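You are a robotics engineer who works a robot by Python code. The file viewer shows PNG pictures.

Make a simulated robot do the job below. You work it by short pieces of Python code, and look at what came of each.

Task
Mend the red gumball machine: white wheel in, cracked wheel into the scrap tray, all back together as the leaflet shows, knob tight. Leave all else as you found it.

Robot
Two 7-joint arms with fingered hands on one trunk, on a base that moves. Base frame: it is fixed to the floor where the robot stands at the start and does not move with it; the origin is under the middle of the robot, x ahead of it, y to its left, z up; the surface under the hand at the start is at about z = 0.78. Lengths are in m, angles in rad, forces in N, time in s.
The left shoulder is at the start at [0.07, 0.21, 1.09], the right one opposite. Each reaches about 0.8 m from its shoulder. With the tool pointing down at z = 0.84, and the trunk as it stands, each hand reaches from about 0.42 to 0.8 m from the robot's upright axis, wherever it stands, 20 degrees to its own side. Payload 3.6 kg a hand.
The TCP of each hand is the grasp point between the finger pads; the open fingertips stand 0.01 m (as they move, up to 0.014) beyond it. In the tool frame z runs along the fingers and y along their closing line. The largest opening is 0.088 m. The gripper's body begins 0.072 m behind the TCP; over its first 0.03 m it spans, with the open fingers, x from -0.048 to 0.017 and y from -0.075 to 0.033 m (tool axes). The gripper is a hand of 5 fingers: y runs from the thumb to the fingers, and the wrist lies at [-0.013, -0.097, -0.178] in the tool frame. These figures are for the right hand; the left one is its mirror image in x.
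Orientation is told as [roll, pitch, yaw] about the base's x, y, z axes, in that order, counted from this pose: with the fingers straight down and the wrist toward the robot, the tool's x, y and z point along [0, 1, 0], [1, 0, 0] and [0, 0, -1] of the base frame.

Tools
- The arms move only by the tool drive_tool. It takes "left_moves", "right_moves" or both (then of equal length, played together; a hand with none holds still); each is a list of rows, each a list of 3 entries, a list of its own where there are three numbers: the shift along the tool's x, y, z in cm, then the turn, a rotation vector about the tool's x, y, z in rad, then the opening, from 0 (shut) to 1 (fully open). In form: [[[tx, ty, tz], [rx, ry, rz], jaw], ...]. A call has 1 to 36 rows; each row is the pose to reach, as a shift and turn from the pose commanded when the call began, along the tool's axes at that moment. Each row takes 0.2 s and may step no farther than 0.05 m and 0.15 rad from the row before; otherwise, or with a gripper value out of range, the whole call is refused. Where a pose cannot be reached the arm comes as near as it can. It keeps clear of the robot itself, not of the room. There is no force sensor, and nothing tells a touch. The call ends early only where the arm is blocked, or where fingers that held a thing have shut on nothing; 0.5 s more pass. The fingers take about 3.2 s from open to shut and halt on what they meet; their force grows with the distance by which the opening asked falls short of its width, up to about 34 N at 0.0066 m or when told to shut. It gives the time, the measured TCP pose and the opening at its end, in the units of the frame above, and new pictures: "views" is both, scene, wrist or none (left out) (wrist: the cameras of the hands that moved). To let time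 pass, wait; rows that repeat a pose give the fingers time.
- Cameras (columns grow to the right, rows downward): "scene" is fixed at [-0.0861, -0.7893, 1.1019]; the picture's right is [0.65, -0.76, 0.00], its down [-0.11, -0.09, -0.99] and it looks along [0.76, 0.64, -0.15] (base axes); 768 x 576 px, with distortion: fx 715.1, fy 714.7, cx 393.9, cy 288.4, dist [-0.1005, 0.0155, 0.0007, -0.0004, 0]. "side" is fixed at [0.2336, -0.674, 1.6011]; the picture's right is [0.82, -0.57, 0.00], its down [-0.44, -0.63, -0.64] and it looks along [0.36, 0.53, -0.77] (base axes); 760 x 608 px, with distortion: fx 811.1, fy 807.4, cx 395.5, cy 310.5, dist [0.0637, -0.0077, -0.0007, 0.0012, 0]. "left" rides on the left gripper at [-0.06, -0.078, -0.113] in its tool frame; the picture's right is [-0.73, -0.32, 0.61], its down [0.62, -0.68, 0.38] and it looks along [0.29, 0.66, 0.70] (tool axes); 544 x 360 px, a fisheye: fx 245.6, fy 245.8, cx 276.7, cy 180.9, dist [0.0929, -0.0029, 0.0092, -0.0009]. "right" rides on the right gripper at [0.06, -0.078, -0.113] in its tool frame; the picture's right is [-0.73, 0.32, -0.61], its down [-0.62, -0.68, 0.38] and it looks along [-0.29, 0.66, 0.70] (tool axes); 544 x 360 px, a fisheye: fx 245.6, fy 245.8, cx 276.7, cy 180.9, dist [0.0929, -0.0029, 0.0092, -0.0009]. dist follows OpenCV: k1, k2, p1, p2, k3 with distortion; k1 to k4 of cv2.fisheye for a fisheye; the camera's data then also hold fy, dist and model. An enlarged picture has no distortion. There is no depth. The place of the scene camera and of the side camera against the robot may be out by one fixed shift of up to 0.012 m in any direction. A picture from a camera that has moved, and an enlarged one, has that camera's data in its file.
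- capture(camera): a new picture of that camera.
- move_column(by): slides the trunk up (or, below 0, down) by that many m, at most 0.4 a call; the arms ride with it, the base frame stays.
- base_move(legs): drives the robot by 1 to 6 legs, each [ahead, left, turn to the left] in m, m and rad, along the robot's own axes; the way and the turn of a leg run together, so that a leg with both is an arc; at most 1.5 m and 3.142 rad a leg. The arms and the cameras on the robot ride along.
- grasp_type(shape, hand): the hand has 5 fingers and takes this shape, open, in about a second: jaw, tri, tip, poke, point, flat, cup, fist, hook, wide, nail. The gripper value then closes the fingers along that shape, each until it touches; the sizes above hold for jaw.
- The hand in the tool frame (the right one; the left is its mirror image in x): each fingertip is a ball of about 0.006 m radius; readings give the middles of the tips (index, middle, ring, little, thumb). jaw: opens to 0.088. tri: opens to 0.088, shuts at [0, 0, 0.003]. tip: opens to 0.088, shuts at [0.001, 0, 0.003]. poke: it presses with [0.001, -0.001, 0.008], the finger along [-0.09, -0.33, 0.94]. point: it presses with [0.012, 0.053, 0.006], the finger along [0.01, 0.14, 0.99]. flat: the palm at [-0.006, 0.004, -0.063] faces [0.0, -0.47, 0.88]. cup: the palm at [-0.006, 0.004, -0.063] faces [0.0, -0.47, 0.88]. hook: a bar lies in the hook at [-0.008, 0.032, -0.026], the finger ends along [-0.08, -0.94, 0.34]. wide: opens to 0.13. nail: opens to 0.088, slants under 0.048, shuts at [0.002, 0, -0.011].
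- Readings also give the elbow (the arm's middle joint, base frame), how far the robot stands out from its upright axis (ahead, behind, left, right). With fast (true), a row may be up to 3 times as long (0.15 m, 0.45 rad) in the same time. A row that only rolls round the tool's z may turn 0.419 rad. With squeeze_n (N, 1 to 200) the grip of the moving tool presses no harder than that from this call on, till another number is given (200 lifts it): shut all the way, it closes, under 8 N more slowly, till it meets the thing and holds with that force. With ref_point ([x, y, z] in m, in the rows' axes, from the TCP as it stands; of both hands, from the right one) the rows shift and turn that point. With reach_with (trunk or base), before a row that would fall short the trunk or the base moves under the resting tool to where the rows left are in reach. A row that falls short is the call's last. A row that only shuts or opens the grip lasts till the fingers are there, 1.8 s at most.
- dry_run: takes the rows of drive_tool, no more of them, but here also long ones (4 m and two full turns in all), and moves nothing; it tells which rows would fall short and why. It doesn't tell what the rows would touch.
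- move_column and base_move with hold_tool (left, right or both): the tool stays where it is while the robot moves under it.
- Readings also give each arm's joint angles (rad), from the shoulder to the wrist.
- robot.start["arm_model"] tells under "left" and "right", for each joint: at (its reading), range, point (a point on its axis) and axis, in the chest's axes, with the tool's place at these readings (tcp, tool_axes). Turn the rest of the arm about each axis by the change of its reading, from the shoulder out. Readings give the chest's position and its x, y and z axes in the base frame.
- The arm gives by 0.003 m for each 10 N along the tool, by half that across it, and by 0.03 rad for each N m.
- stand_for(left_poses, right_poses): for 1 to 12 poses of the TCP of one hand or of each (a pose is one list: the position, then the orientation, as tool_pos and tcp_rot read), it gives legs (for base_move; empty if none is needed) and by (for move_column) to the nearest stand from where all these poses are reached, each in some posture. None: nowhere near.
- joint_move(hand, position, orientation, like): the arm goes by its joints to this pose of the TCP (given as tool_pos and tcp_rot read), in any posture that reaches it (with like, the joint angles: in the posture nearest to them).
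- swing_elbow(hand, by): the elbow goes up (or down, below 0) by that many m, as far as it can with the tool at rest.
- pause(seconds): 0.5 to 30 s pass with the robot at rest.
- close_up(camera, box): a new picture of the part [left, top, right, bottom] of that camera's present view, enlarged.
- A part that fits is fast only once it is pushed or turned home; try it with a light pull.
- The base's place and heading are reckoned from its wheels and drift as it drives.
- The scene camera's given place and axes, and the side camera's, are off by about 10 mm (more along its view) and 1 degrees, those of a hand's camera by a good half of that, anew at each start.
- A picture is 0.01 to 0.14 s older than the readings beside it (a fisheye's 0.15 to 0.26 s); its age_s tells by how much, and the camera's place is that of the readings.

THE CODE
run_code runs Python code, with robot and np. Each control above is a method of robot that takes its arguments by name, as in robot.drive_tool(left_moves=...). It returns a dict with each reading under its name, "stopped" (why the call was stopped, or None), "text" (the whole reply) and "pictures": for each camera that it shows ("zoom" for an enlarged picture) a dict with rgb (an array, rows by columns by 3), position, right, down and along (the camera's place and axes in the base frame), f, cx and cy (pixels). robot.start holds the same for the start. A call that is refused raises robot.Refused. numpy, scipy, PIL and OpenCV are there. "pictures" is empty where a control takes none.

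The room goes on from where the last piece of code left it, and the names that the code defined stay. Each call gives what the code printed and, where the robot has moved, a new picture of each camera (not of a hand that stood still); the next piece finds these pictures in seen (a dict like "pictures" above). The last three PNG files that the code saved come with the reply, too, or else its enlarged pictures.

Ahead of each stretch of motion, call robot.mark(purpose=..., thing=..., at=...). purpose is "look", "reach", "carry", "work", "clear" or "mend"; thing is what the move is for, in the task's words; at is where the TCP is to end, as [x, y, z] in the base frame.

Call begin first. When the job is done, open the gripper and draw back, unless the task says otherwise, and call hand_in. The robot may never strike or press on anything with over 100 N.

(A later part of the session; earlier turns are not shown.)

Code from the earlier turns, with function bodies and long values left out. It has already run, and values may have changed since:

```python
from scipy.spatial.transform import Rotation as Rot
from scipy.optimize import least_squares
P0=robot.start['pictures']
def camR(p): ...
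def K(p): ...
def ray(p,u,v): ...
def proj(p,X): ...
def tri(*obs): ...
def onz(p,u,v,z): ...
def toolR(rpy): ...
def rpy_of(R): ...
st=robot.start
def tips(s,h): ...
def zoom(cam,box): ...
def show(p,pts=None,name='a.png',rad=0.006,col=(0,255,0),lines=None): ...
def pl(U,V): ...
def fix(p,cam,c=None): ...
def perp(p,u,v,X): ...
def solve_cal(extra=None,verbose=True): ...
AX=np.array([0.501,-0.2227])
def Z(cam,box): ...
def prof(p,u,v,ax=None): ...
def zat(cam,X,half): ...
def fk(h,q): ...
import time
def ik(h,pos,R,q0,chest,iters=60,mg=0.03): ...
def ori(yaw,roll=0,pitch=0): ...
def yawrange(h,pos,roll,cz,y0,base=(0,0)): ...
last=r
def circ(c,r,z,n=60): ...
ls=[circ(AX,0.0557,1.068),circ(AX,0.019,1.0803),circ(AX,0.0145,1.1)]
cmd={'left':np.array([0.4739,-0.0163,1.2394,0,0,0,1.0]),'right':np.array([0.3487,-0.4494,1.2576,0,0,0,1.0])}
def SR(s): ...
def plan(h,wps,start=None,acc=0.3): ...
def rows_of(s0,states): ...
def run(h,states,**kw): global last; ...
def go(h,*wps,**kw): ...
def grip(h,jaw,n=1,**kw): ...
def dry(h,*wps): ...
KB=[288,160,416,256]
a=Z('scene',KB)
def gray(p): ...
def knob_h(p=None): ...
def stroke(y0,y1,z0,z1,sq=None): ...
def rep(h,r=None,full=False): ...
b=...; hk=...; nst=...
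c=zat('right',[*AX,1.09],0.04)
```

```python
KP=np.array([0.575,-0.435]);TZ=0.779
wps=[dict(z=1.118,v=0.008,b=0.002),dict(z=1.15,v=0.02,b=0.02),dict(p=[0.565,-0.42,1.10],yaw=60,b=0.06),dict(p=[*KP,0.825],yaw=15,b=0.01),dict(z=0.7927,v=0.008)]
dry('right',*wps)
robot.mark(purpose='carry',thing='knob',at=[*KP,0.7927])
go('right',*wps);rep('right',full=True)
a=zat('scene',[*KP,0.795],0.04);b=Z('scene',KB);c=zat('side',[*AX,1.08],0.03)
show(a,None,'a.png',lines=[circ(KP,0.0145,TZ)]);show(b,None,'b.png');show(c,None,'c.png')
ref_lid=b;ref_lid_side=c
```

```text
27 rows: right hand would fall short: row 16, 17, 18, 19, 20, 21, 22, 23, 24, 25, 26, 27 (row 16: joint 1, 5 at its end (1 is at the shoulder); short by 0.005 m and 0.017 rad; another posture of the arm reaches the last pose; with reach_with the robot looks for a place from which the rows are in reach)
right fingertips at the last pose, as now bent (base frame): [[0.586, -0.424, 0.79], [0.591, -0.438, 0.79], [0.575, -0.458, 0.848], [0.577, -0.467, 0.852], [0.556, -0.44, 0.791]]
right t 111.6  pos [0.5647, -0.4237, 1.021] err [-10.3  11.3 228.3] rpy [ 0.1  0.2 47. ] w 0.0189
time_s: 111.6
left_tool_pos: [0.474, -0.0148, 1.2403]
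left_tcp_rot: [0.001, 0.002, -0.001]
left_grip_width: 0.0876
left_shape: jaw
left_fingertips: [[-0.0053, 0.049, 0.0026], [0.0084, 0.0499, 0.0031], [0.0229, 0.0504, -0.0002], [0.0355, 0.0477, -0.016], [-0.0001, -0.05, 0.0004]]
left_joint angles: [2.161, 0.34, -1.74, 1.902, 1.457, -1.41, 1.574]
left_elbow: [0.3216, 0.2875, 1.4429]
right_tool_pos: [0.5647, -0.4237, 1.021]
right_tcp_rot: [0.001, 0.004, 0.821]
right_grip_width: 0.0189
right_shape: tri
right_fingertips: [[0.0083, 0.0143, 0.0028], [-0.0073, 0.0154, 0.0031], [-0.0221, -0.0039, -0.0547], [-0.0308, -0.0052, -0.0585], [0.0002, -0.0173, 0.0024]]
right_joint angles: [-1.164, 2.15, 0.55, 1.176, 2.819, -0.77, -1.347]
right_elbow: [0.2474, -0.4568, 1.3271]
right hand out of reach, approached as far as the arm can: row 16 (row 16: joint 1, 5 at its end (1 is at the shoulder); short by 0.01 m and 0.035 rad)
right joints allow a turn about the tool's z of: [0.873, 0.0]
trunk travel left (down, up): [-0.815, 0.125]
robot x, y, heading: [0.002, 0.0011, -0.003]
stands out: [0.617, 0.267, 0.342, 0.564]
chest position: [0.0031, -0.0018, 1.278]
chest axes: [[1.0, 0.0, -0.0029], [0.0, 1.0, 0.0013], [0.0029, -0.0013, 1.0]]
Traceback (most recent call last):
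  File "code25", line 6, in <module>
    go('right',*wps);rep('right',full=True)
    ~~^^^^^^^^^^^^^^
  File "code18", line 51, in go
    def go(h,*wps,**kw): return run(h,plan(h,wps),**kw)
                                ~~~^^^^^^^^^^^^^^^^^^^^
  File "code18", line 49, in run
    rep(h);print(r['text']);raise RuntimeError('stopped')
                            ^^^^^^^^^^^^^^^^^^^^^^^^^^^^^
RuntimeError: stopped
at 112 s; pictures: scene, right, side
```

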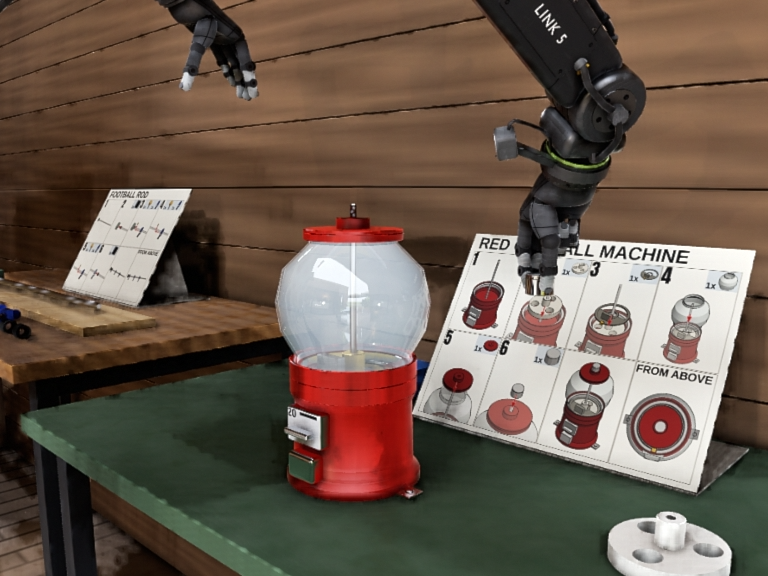

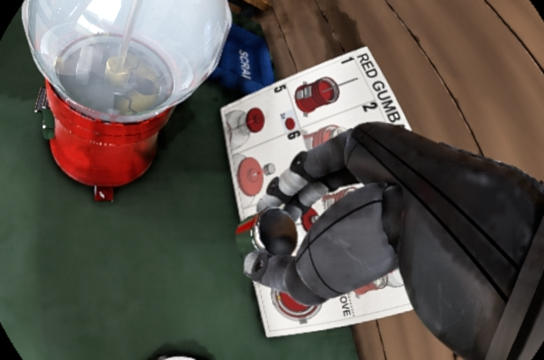

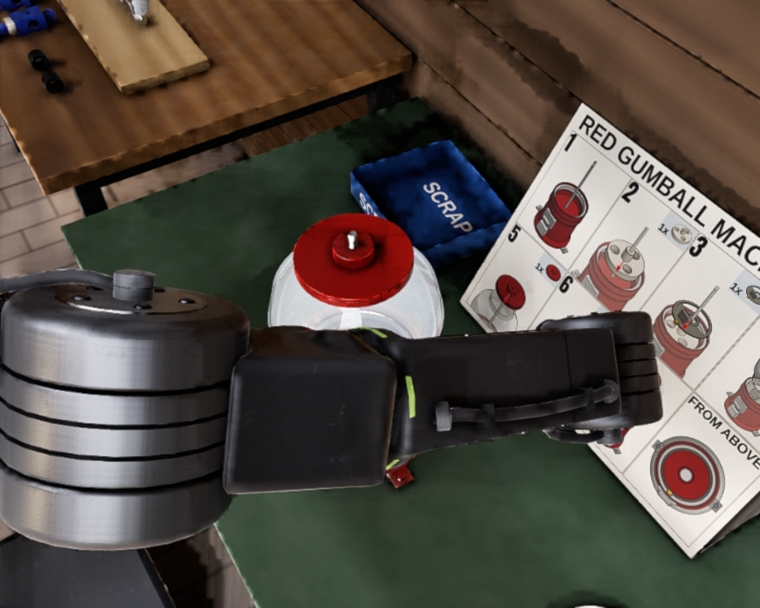

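```python
def campose(h):
    p=robot.capture(camera=h)['pictures'][h]; p0=P0[h]
    Rt0=toolR(st[h+'_tcp_rot']); Rc=Rt0.T@camR(p0); Rt=camR(p)@np.linalg.inv(Rc); u,_,vt=np.linalg.svd(Rt);Rt=u@vt
    off=np.array([0.06 if h=='right' else -0.06,-0.078,-0.113])
    return p['position']-Rt@off,np.degrees(rpy_of(Rt))
print(campose('right'),campose('left'))
d=robot.dry_run(right_moves=[[[0,0,0],[0,0,0],0]]);print(d)
cmd['right']=np.r_[last['right_tool_pos'],np.degrees(last['right_tcp_rot']),0]
print(tips(last,'right'))
def dry(h,*wps,**kw):
    S_=plan(h,wps);n=len(S_)
    if n>36: S_=S_[np.linspace(0,n-1,36).astype(int)]
    t=robot.dry_run(**{h+'_moves':rows_of(cmd[h],S_)})['text'].split('\n')[0];print(n,'rows:',t);return t.startswith('every row')
for xy in ([0.38,-0.50],[0.42,-0.45],[0.36,-0.58],[0.45,-0.45]):
  for y in (0,25,47):
    print(xy,y);dry('right',dict(p=[*xy,0.95],yaw=y,b=0.05),dict(z=0.7927))
```

```text
(array([ 0.5663, -0.4249,  1.0223]), array([-0.1292,  0.1784, 46.9242])) (array([ 0.474 , -0.0148,  1.2409]), array([0.1292, 0.1168, 0.0515]))
{'stopped': None, 'text': 'every row is in reach\nright fingertips at the last pose, as now bent (base frame): [[0.57, -0.408, 1.018], [0.581, -0.417, 1.018], [0.579, -0.442, 1.077], [0.585, -0.449, 1.081], [0.553, -0.437, 1.019]]', 'every row is in reach': '', 'right fingertips at the last pose, as now bent (base frame)': [[0.57, -0.408, 1.018], [0.581, -0.417, 1.018], [0.579, -0.442, 1.077], [0.585, -0.449, 1.081], [0.553, -0.437, 1.019]], 'pictures': {}}
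[[ 0.5684 -0.4076  1.0182]
 [ 0.5805 -0.4174  1.0178]
 [ 0.5784 -0.4415  1.0757]
 [ 0.5839 -0.4484  1.0795]
 [ 0.5528 -0.4362  1.0187]]
[0.38, -0.5] 0
14 rows: right hand would fall short: row 11, 12, 13, 14 (row 11: joint 1 at its end (1 is at the shoulder); short by 0.008 m and 0.0 rad; another posture of the arm reaches the last pose; with reach_with the robot looks for a place from which the rows are in reach)
[0.38, -0.5] 25
14 rows: every row is in reach
[0.38, -0.5] 47
14 rows: every row is in reach
[0.42, -0.45] 0
14 rows: right hand would fall short: row 11, 12, 13, 14 (row 11: joint 1 at its end (1 is at the shoulder); short by 0.026 m and 0.0 rad; another posture of the arm reaches the last pose; with reach_with the robot looks for a place from which the rows are in reach)
[0.42, -0.45] 25
13 rows: right hand would fall short: row 9, 10, 11, 12, 13 (row 9: joint 1 at its end (1 is at the shoulder); short by 0.017 m and 0.0 rad; another posture of the arm reaches the last pose; with reach_with the robot looks for a place from which the rows are in reach)
[0.42, -0.45] 47
13 rows: right hand would fall short: row 9, 10, 11, 12, 13 (row 9: joint 1, 5 at its end (1 is at the shoulder); short by 0.035 m and 0.0 rad; another posture of the arm reaches the last pose; with reach_with the robot looks for a place from which the rows are in reach)
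[0.36, -0.58] 0
16 rows: right hand would fall short: row 13, 14, 15, 16 (row 13: joint 5 at its end (1 is at the shoulder); short by 0.027 m and 0.0 rad; another posture of the arm reaches the last pose; with reach_with the robot looks for a place from which the rows are in reach)
[0.36, -0.58] 25
16 rows: every row is in reach
[0.36, -0.58] 47
16 rows: right hand would fall short: row 11, 12, 13, 14, 15, 16 (row 11: joint 1, 5 at its end (1 is at the shoulder); short by 0.017 m and 0.0 rad; another posture of the arm reaches the last pose; with reach_with the robot looks for a place from which the rows are in reach)
[0.45, -0.45] 0
14 rows: right hand would fall short: row 10, 11, 12, 13, 14 (row 10: joint 1 at its end (1 is at the shoulder); short by 0.007 m and 0.0 rad; another posture of the arm reaches the last pose; with reach_with the robot looks for a place from which the rows are in reach)
[0.45, -0.45] 25
12 rows: right hand would fall short: row 8, 9, 10, 11, 12 (row 8: joint 1, 5 at its end (1 is at the shoulder); short by 0.03 m and 0.0 rad; another posture of the arm reaches the last pose; with reach_with the robot looks for a place from which the rows are in reach)
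[0.45, -0.45] 47
12 rows: right hand would fall short: row 7, 8, 9, 10, 11, 12 (row 7: joint 1, 5 at its end (1 is at the shoulder); short by 0.024 m and 0.0 rad; another posture of the arm reaches the last pose; with reach_with the robot looks for a place from which the rows are in reach)
at 112 s; pictures: scene, side
```

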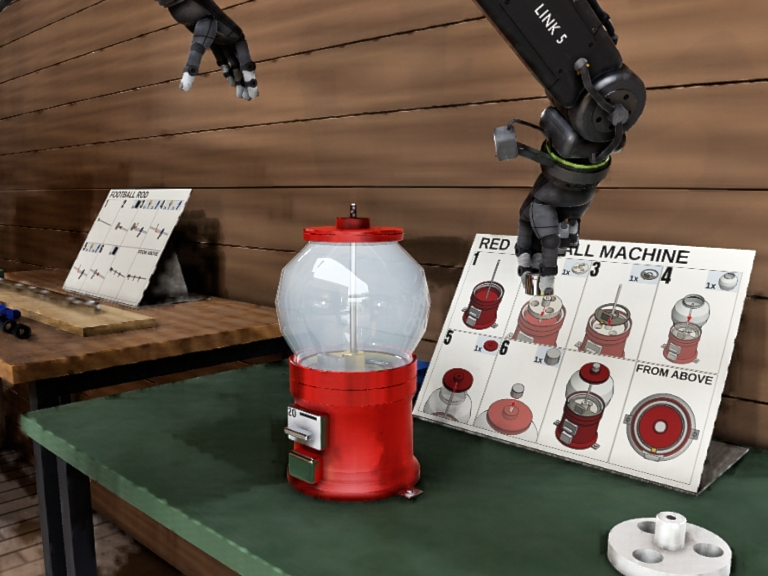

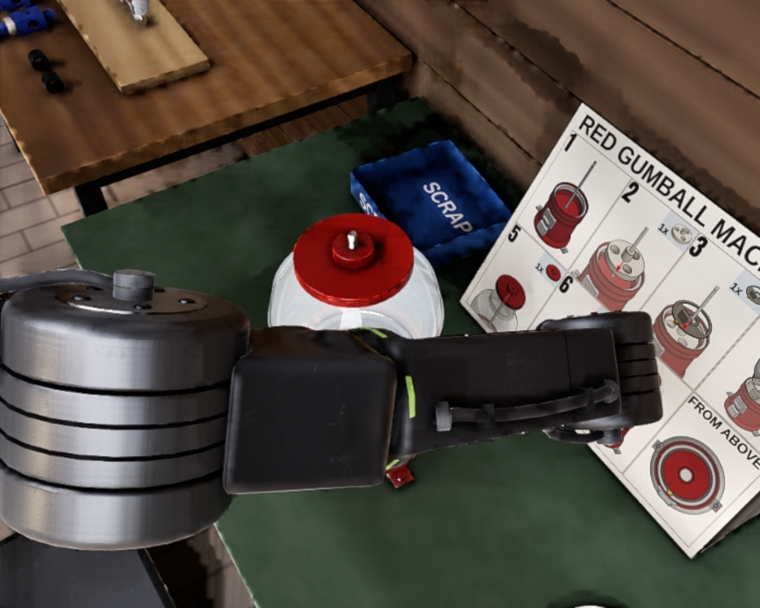

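```python
def sync(h,n=8):
    rng=np.random.default_rng(1);obs=[]
    for i in range(n):
        t=rng.uniform(-0.25,0.25,3);rv=rng.uniform(-1.2,1.2,3)
        d=robot.dry_run(**{h+'_moves':[[(t*100).tolist(),rv.tolist(),float(cmd[h][6])]]})
        obs.append((t,Rot.from_rotvec(rv).as_matrix(),np.array(d[h+' fingertips at the last pose, as now bent (base frame)'])))
    def f(x):
        R=SR(x);T=x[6:].reshape(5,3)
        return np.concatenate([(x[:3]+(t+T@Rr_.T)@R.T-o).ravel() for t,Rr_,o in obs])*1000
    s=least_squares(f,np.r_[cmd[h][:6],np.ravel(last[h+'_fingertips'])])
    print('sync',h,s.x[:6],'change',s.x[:6]-cmd[h][:6],'rms',round(np.std(s.fun),2));cmd[h][:6]=s.x[:6]
t=time.time();sync('right');sync('left');print(time.time()-t)
def sgo(h,*wps,**kw):
    if not dry(h,*wps): raise RuntimeError('not in reach; nothing moved')
    r=go(h,*wps,**kw);print('   q',r[h+'_joint angles'],'elbow',r[h+'_elbow']);return r
KP=np.array([0.38,-0.50])
robot.mark(purpose='carry',thing='knob',at=[*KP,0.7927])
sgo('right',dict(p=[*KP,0.93],yaw=35,roll=0,pitch=0,b=0.08),dict(z=0.81,b=0.005),dict(z=0.7927,v=0.007))
a=zat('right',[*KP,0.79],0.04);b=Z('scene',KB);c=zat('side',[*AX,1.08],0.03)
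show(a,None,'a.png',lines=[circ(KP,0.0145,TZ)]);show(b,None,'b.png');show(c,None,'c.png')
ref_lid=b;ref_lid_side=c
```

```text
sync right [ 0.5654 -0.4241  1.0215 -0.1562  0.0998 46.9066] change [ 0.0007 -0.0004  0.0005 -0.2135 -0.1294 -0.1333] rms 0.27
sync left [ 0.4727 -0.0146  1.2403 -0.0123 -0.001   0.0226] change [-0.0012  0.0017  0.0009 -0.0123 -0.001   0.0226] rms 0.25
5.355058431625366
15 rows: every row is in reach
right t 114.9  pos [0.3786, -0.5001, 0.793] err [-1.4 -0.1  0.3] rpy [ 0.3  0.1 35.1] w 0.0189
   q [-0.178, 1.07, -0.201, 1.211, 1.929, -0.752, -1.335] elbow [0.0696, -0.4771, 1.1246]
at 115 s; pictures: scene, right, side, a.png, b.png, c.png
```

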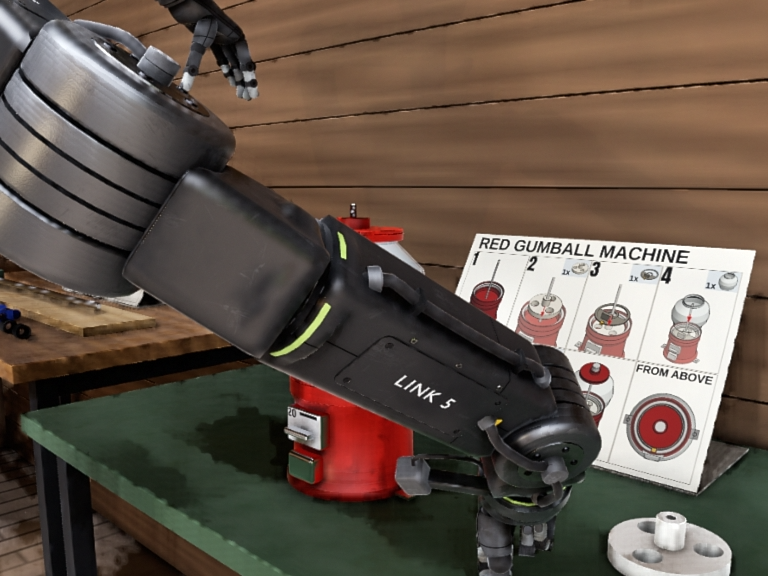

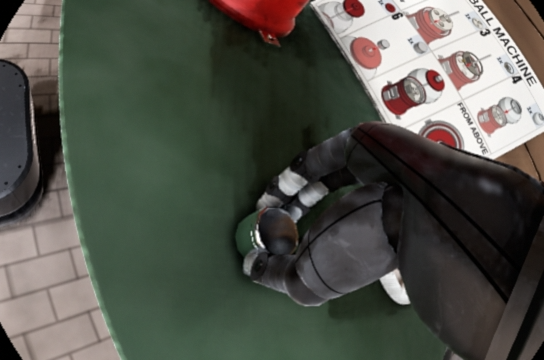

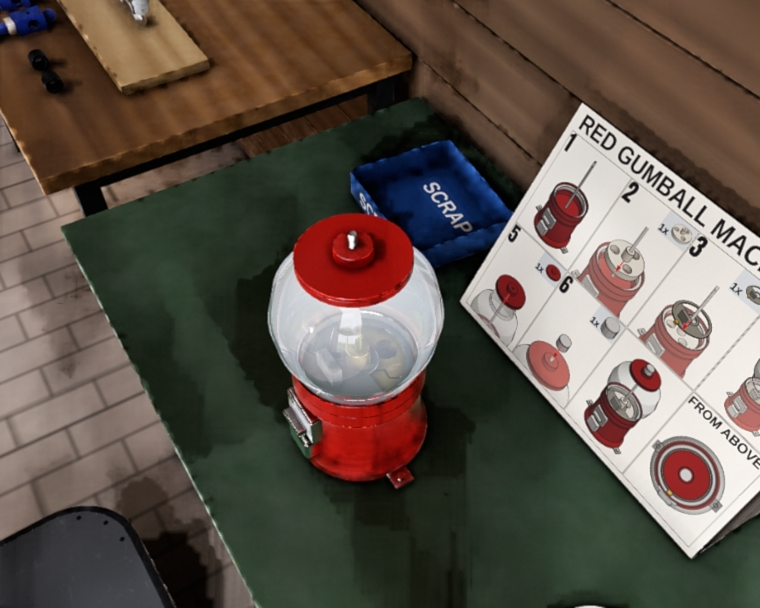

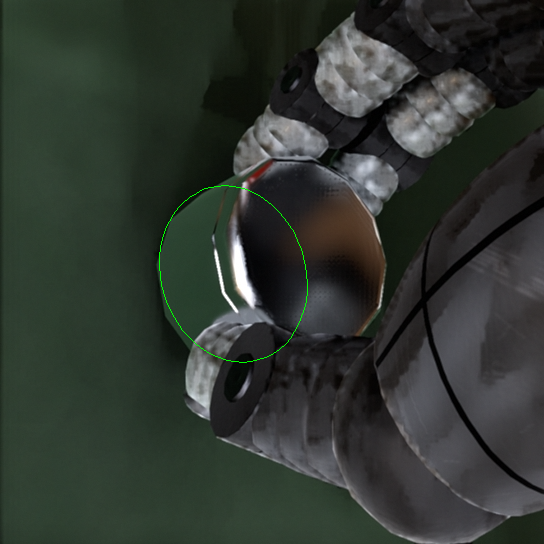

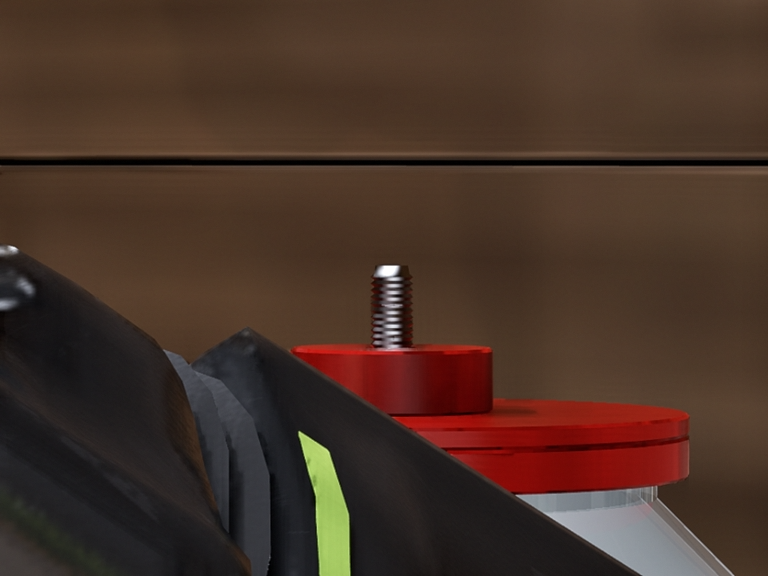

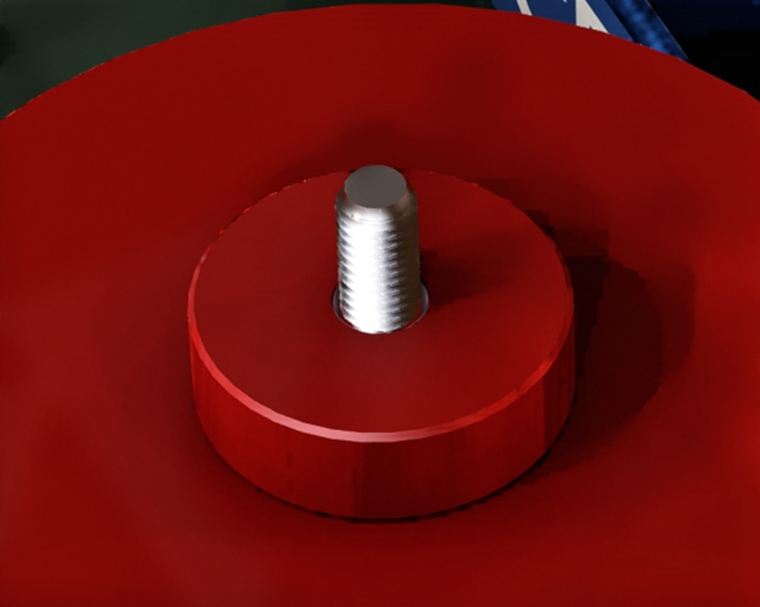

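```python
ROD,e=tri((ref_lid,392,266),(ref_lid_side,376,187));print('rod top',ROD,e)
knob_park=cmd['right'].copy()
robot.mark(purpose='clear',thing='knob',at=[0.50,-0.56,1.0])
grip('right',0.5)
a2=zat('right',[*KP,0.79],0.04);show(a2,None,'a.png',lines=[circ(KP,0.0145,TZ)]);ref_knobpark=a2
sgo('right',dict(z=0.86,v=0.025,b=0.03),dict(p=[0.52,-0.57,1.0],yaw=10))
ref_lid=Z('scene',KB)
```

```text
rod top [ 0.5011 -0.2227  1.0957] [0.0001, 0.0001]
right t 116.7  pos [0.3787, -0.5002, 0.7929] err [-1.3 -0.2  0.2] rpy [ 0.2  0.1 35.1] w 0.0439
  tips [[0.0068, 0.0279, 0.0046], [-0.0066, 0.0279, 0.0038], [-0.0216, -0.0048, -0.0472], [-0.0304, -0.0064, -0.0521], [-0.0003, -0.0293, 0.0022]]
12 rows: every row is in reach
right t 119.8  pos [0.5208, -0.5705, 1.0] err [ 0.8 -0.5  0. ] rpy [ 0.   0.3 10. ] w 0.0439
   q [0.51, 1.204, -0.375, 1.14, 1.527, -1.009, -0.539] elbow [0.1538, -0.4933, 1.1872]
at 120 s; pictures: scene, right, side, a.png
```

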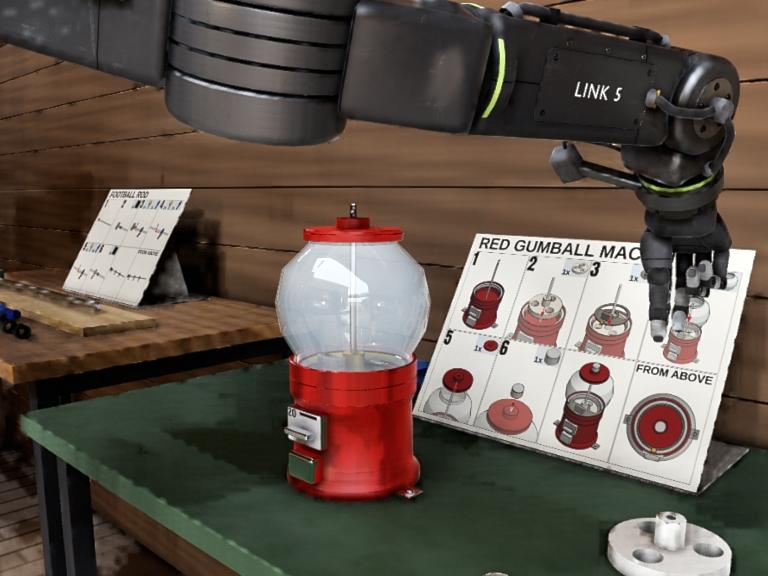

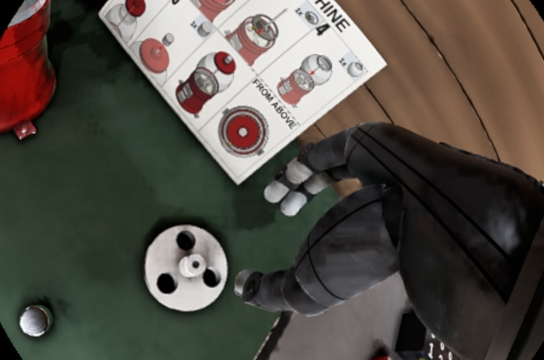

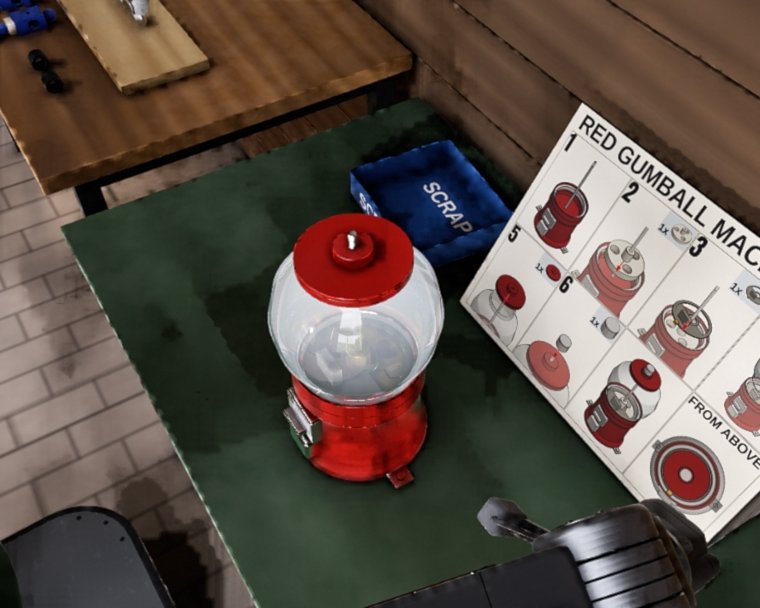

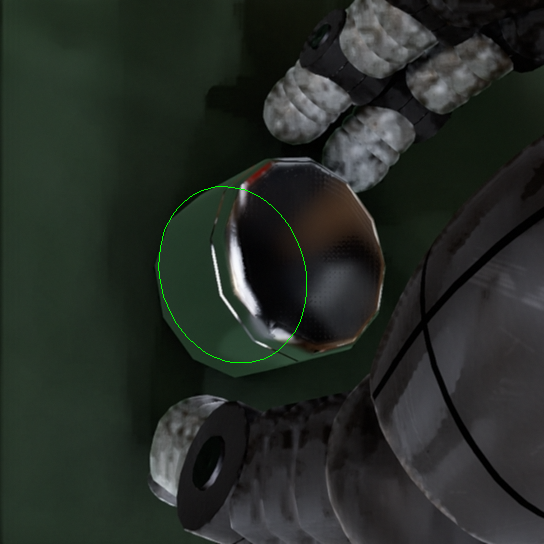

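```python
AX=ROD[:2].copy()
robot.mark(purpose='reach',thing='lid',at=[*AX,1.0795])
LP=np.array([0.41,0.21])
wps=[dict(p=[*AX,1.145],yaw=-50,roll=0,pitch=0,jaw=0.6,b=0.025),dict(z=1.08,v=0.014,b=0)]
ok=dry('left',*wps,dict(z=1.16),dict(p=[0.43,0.1,1.13],yaw=-30,b=0.08),dict(p=[*LP,0.85],yaw=-20),dict(z=0.80))
if ok:
    last=robot.grasp_type(shape='tri',hand='left')
    sgo('left',*wps)
    print(last['left_fingertips'])
    a=Z('scene',KB);b=zat('side',[*AX,1.08],0.04);c=zat('left',[*AX,1.08],0.045)
    for p,n in((a,'a'),(b,'b'),(c,'c')): show(p,tips(last,'left'),n+'.png',lines=ls[1:2])
```

```text
36 rows: every row is in reach
15 rows: every row is in reach
left t 124.8  pos [0.5029, -0.2239, 1.0794] err [ 1.8 -1.2 -0.6] rpy [  0.1   0.2 -49.8] w 0.052
   q [1.559, -0.122, -1.623, 1.292, 1.189, -0.983, 0.672] elbow [0.3696, 0.1437, 1.2756]
[[-0.0068, 0.0319, 0.0028], [0.0072, 0.0324, 0.003], [0.0212, -0.0065, -0.0467], [0.0303, -0.0065, -0.0523], [0.0003, -0.0332, 0.0021]]
at 125 s; pictures: scene, left, side, a.png, b.png, c.png
```

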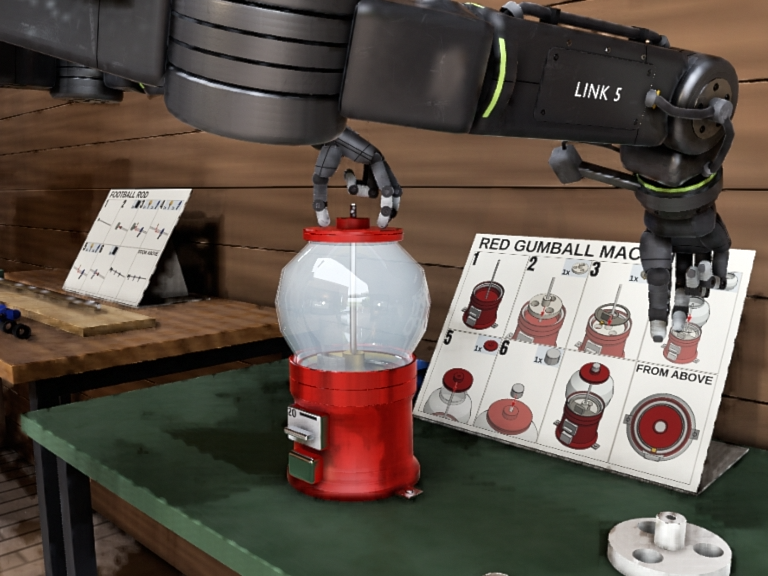

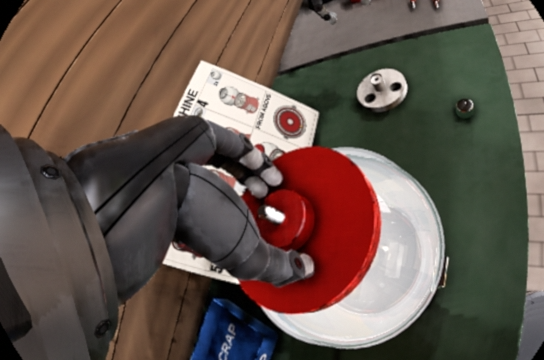

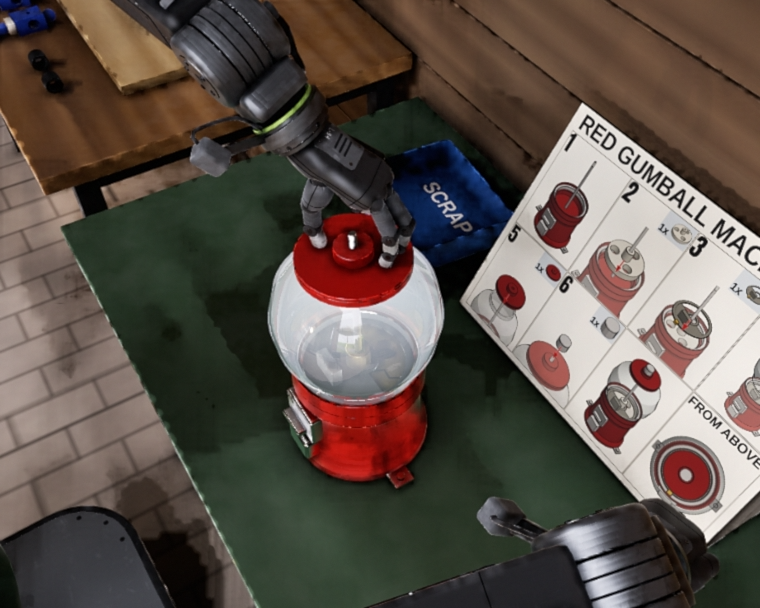

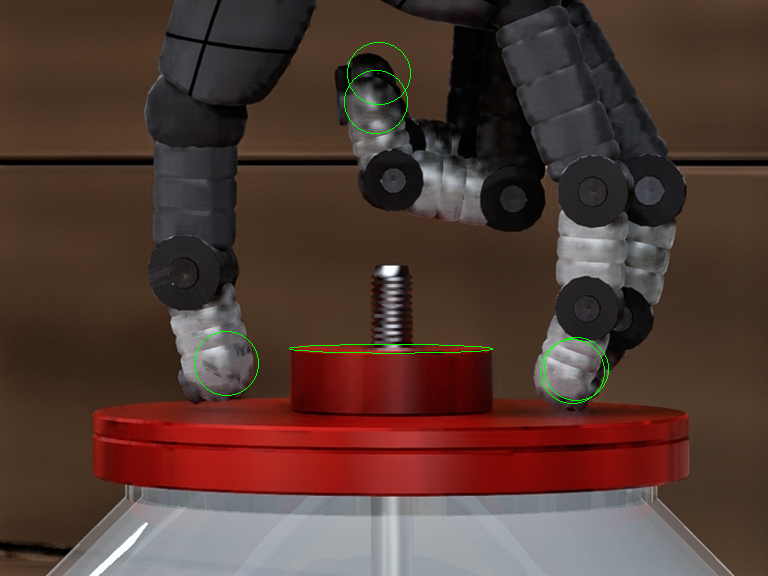

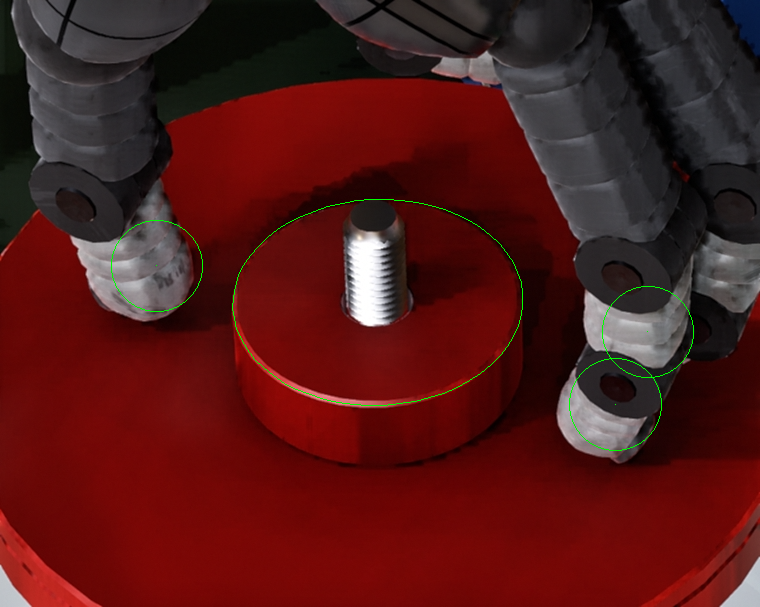

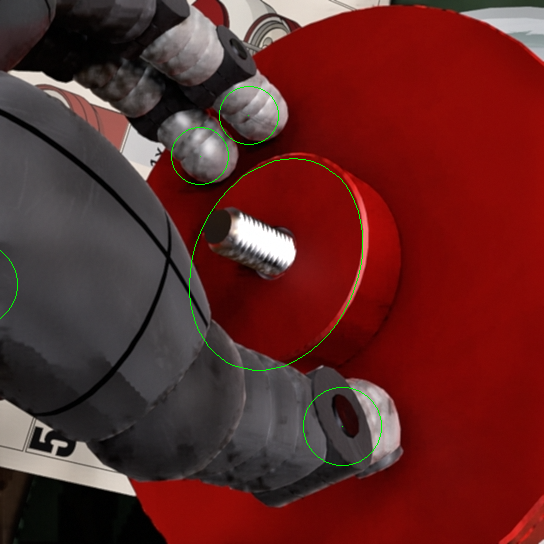

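```python
grip('left',0.0,squeeze_n=15)
lid_grasp=cmd['left'].copy()
a=Z('scene',KB);lid_g1=zat('left',[*AX,1.07],0.07)
robot.mark(purpose='carry',thing='lid',at=[*LP,0.8025])
sgo('left',dict(z=1.13,v=0.012))
b=Z('scene',KB);c=zat('side',[*AX,1.1],0.06)
lid_up=(b,c)
show(a,None,'a.png');show(b,None,'b.png',lines=[circ(AX,0.0557,1.1065)]);show(c,None,'c.png',lines=[circ(AX,0.0557,1.118)])
```

```text
left t 126.7  pos [0.5032, -0.2239, 1.0792] err [ 2.1 -1.2 -0.8] rpy [  0.1   0.3 -49.8] w 0.0279
  tips [[-0.0076, 0.0189, 0.0027], [0.0066, 0.0192, 0.003], [0.0211, -0.0061, -0.0504], [0.0304, -0.0074, -0.0551], [0.0, -0.0227, 0.0033]]
8 rows: every row is in reach
left t 128.9  pos [0.5013, -0.2233, 1.1303] err [ 0.2 -0.6  0.3] rpy [  0.1   0.3 -49.8] w 0.0269
   q [1.63, -0.12, -1.545, 1.29, 1.258, -1.063, 0.63] elbow [0.3722, 0.1467, 1.298]
at 129 s; pictures: scene, left, side, a.png, b.png, c.png
```

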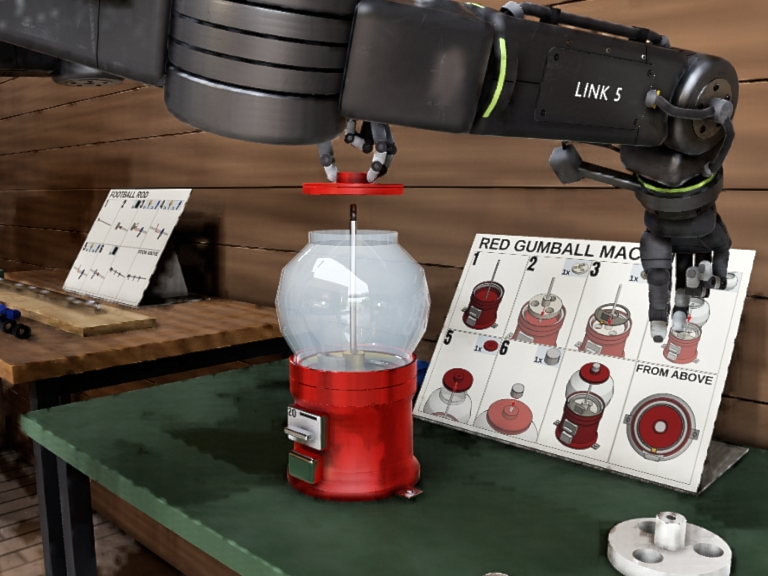

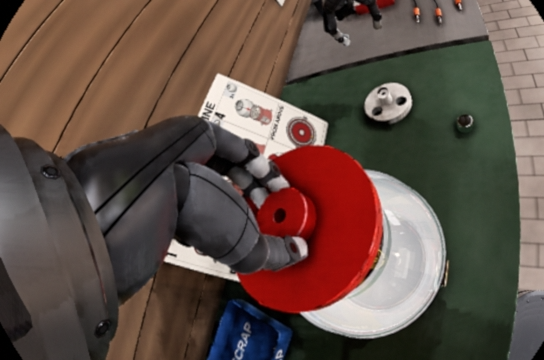

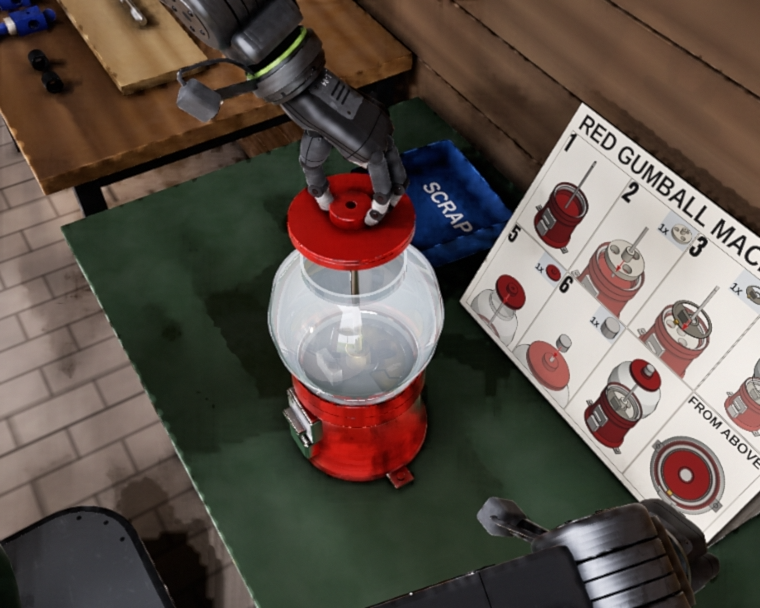

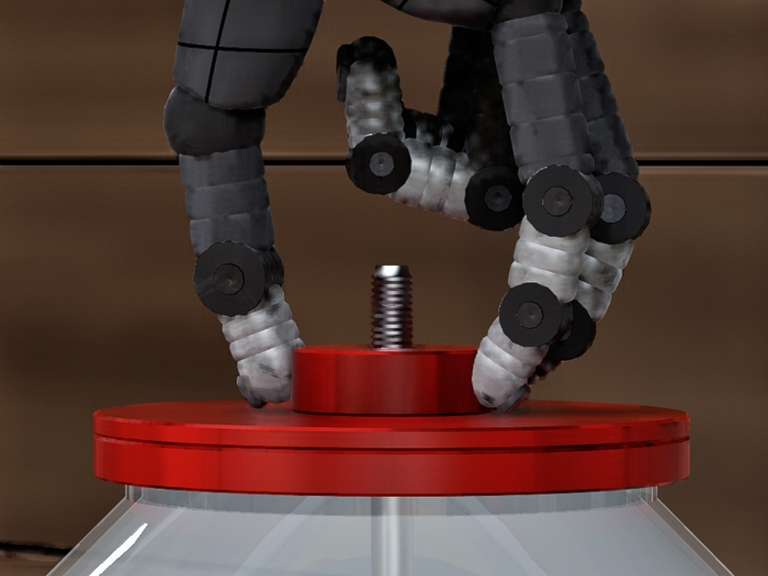

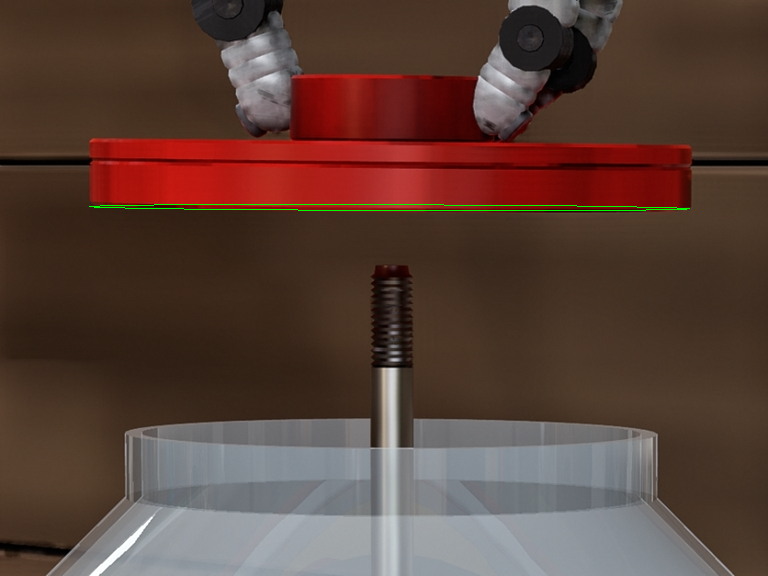

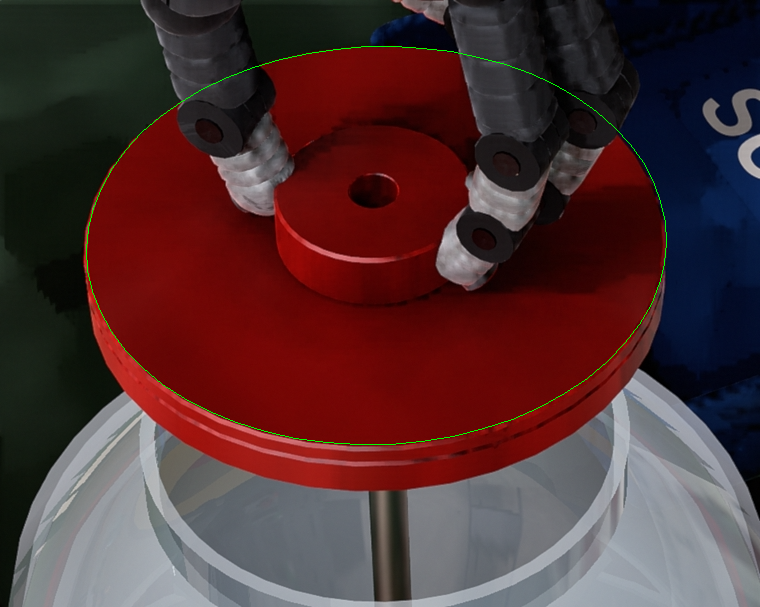

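```python
print(prof(b,125,433),prof(b,658,434),prof(b,125,498))
LP=np.array([0.41,0.215])
sgo('left',dict(z=1.145,b=0.007),dict(p=[0.43,0.1,1.12],yaw=-30,b=0.12),dict(p=[*LP,0.86],yaw=-20,b=0.02),dict(z=0.82,b=0.003),dict(z=0.8025,v=0.007))
a=zat('scene',[*LP,0.79],0.06);c=zat('side',[*LP,0.79],0.07)
show(a,None,'a.png',lines=[circ(LP,0.0557,TZ)]);show(c,None,'b.png',lines=[circ(LP,0.0557,TZ+0.0115)])
ref_globe=Z('scene',KB);ref_globe_side=zat('side',[*AX,1.05],0.07);show(ref_globe_side,None,'c.png',lines=[circ(AX,0.0497,1.0645)])
```

```text
(-0.0497, 1.0647) (0.0499, 1.0646) (-0.0499, 1.0526)
25 rows: every row is in reach
left t 134.9  pos [0.4098, 0.2155, 0.8022] err [-0.2  0.5 -0.3] rpy [ -0.1   0.1 -20. ] w 0.0258
   q [0.916, 1.037, -1.84, 1.909, 0.061, -0.641, 1.386] elbow [0.2084, 0.4603, 1.1643]
at 135 s; pictures: scene, left, side, a.png, b.png, c.png
```

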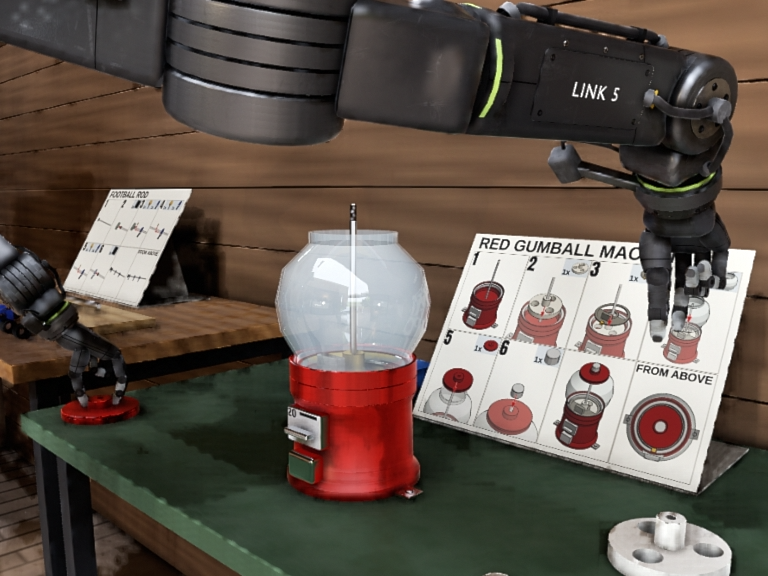

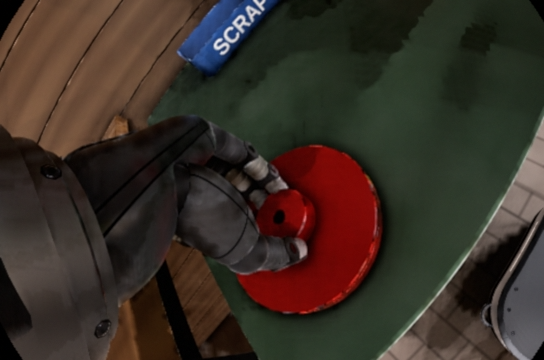

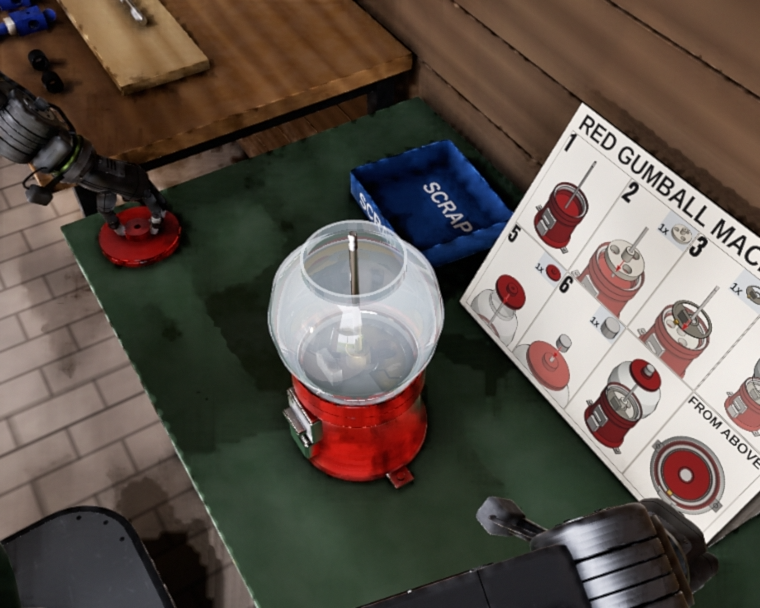

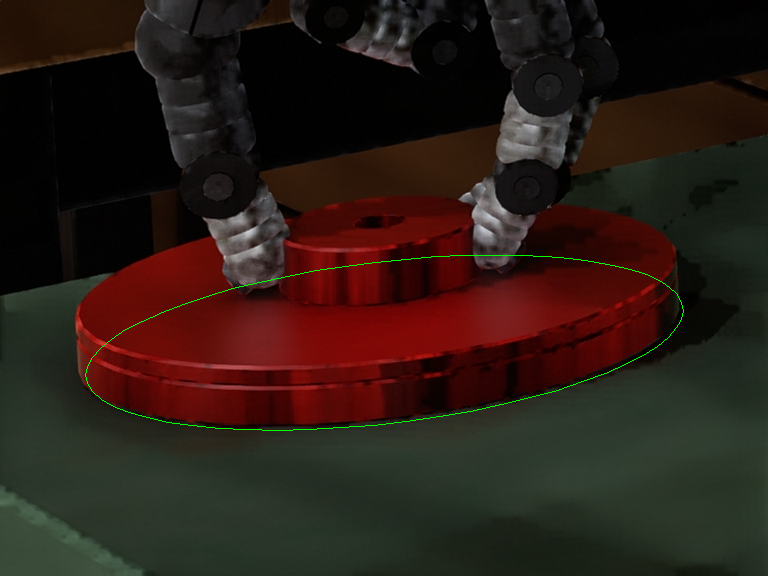

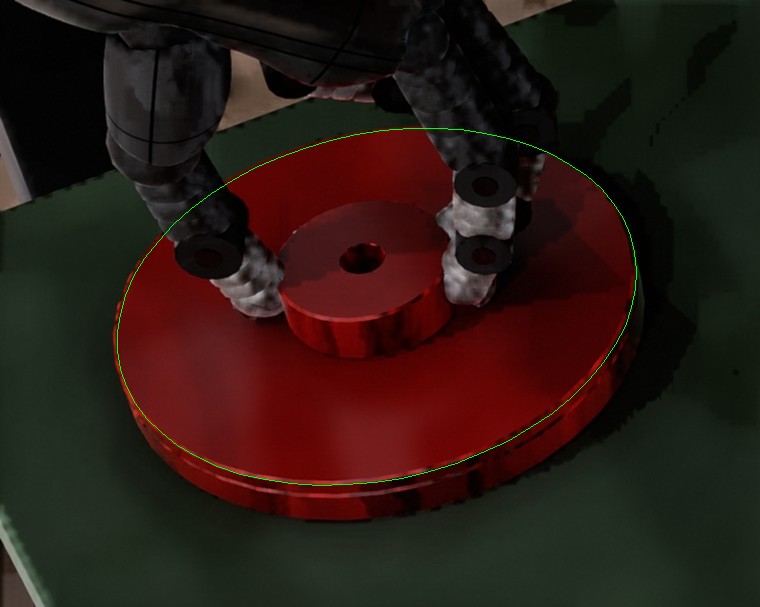

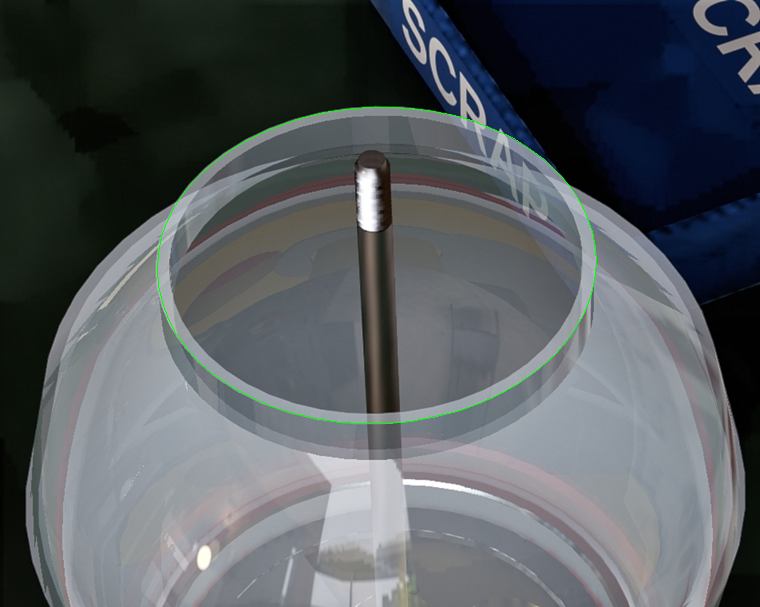

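```python
lid_park=cmd['left'].copy()
robot.mark(purpose='clear',thing='lid',at=[*LP,0.86])
grip('left',0.6)
sgo('left',dict(z=0.86,v=0.025))
robot.mark(purpose='reach',thing='globe',at=[*AX,1.056])
last=robot.grasp_type(shape='wide',hand='left');cmd['left'][6]=1.0
print(last['left_grip_width'],last['left_fingertips'])
sgo('left',dict(p=[0.43,0.1,1.12],yaw=-30,b=0.12),dict(p=[*AX,1.15],yaw=-50,jaw=0.9,b=0.03),dict(z=1.085,v=0.02))
print(last['left_grip_width'],last['left_fingertips'])
KB2=[272,150,432,270]
a=Z('scene',KB2);b=zat('side',[*AX,1.07],0.07);c=zat('side',[*LP,0.79],0.07)
show(a,tips(last,'left'),'a.png');show(b,tips(last,'left'),'b.png');show(c,None,'c.png',lines=[circ(LP,0.0557,TZ+0.0115)])
```

```text
left t 136.7  pos [0.4101, 0.2154, 0.8022] err [ 0.1  0.4 -0.3] rpy [ -0.1   0.2 -20. ] w 0.0533
  tips [[-0.0073, 0.0315, 0.0035], [0.0082, 0.0327, 0.0044], [0.0204, -0.0057, -0.0469], [0.0312, -0.0066, -0.0511], [-0.0004, -0.0335, 0.0035]]
6 rows: every row is in reach
left t 138.4  pos [0.4111, 0.2151, 0.8595] err [ 1.1  0.1 -0.5] rpy [ -0.2   0.3 -19.9] w 0.054
   q [1.03, 1.134, -1.836, 2.084, 0.222, -0.721, 1.267] elbow [0.1994, 0.4777, 1.1911]
0.1296 [[-0.0045, 0.069, -0.0127], [0.0081, 0.07, -0.0111], [0.0249, 0.0661, -0.0116], [0.0388, 0.0574, -0.0222], [0.0004, -0.0703, -0.0114]]
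24 rows: every row is in reach
left t 145.2  pos [0.503, -0.2239, 1.0848] err [ 1.9 -1.2 -0.2] rpy [  0.    0.2 -49.9] w 0.1159
   q [1.571, -0.12, -1.616, 1.288, 1.204, -0.984, 0.658] elbow [0.375, 0.1461, 1.2777]
0.1159 [[-0.006, 0.0635, -0.007], [0.009, 0.0646, -0.0066], [0.0225, 0.0654, -0.0086], [0.0366, 0.062, -0.0267], [0.0001, -0.0648, -0.0075]]
at 145 s; pictures: scene, left, side, a.png, b.png, c.png
```

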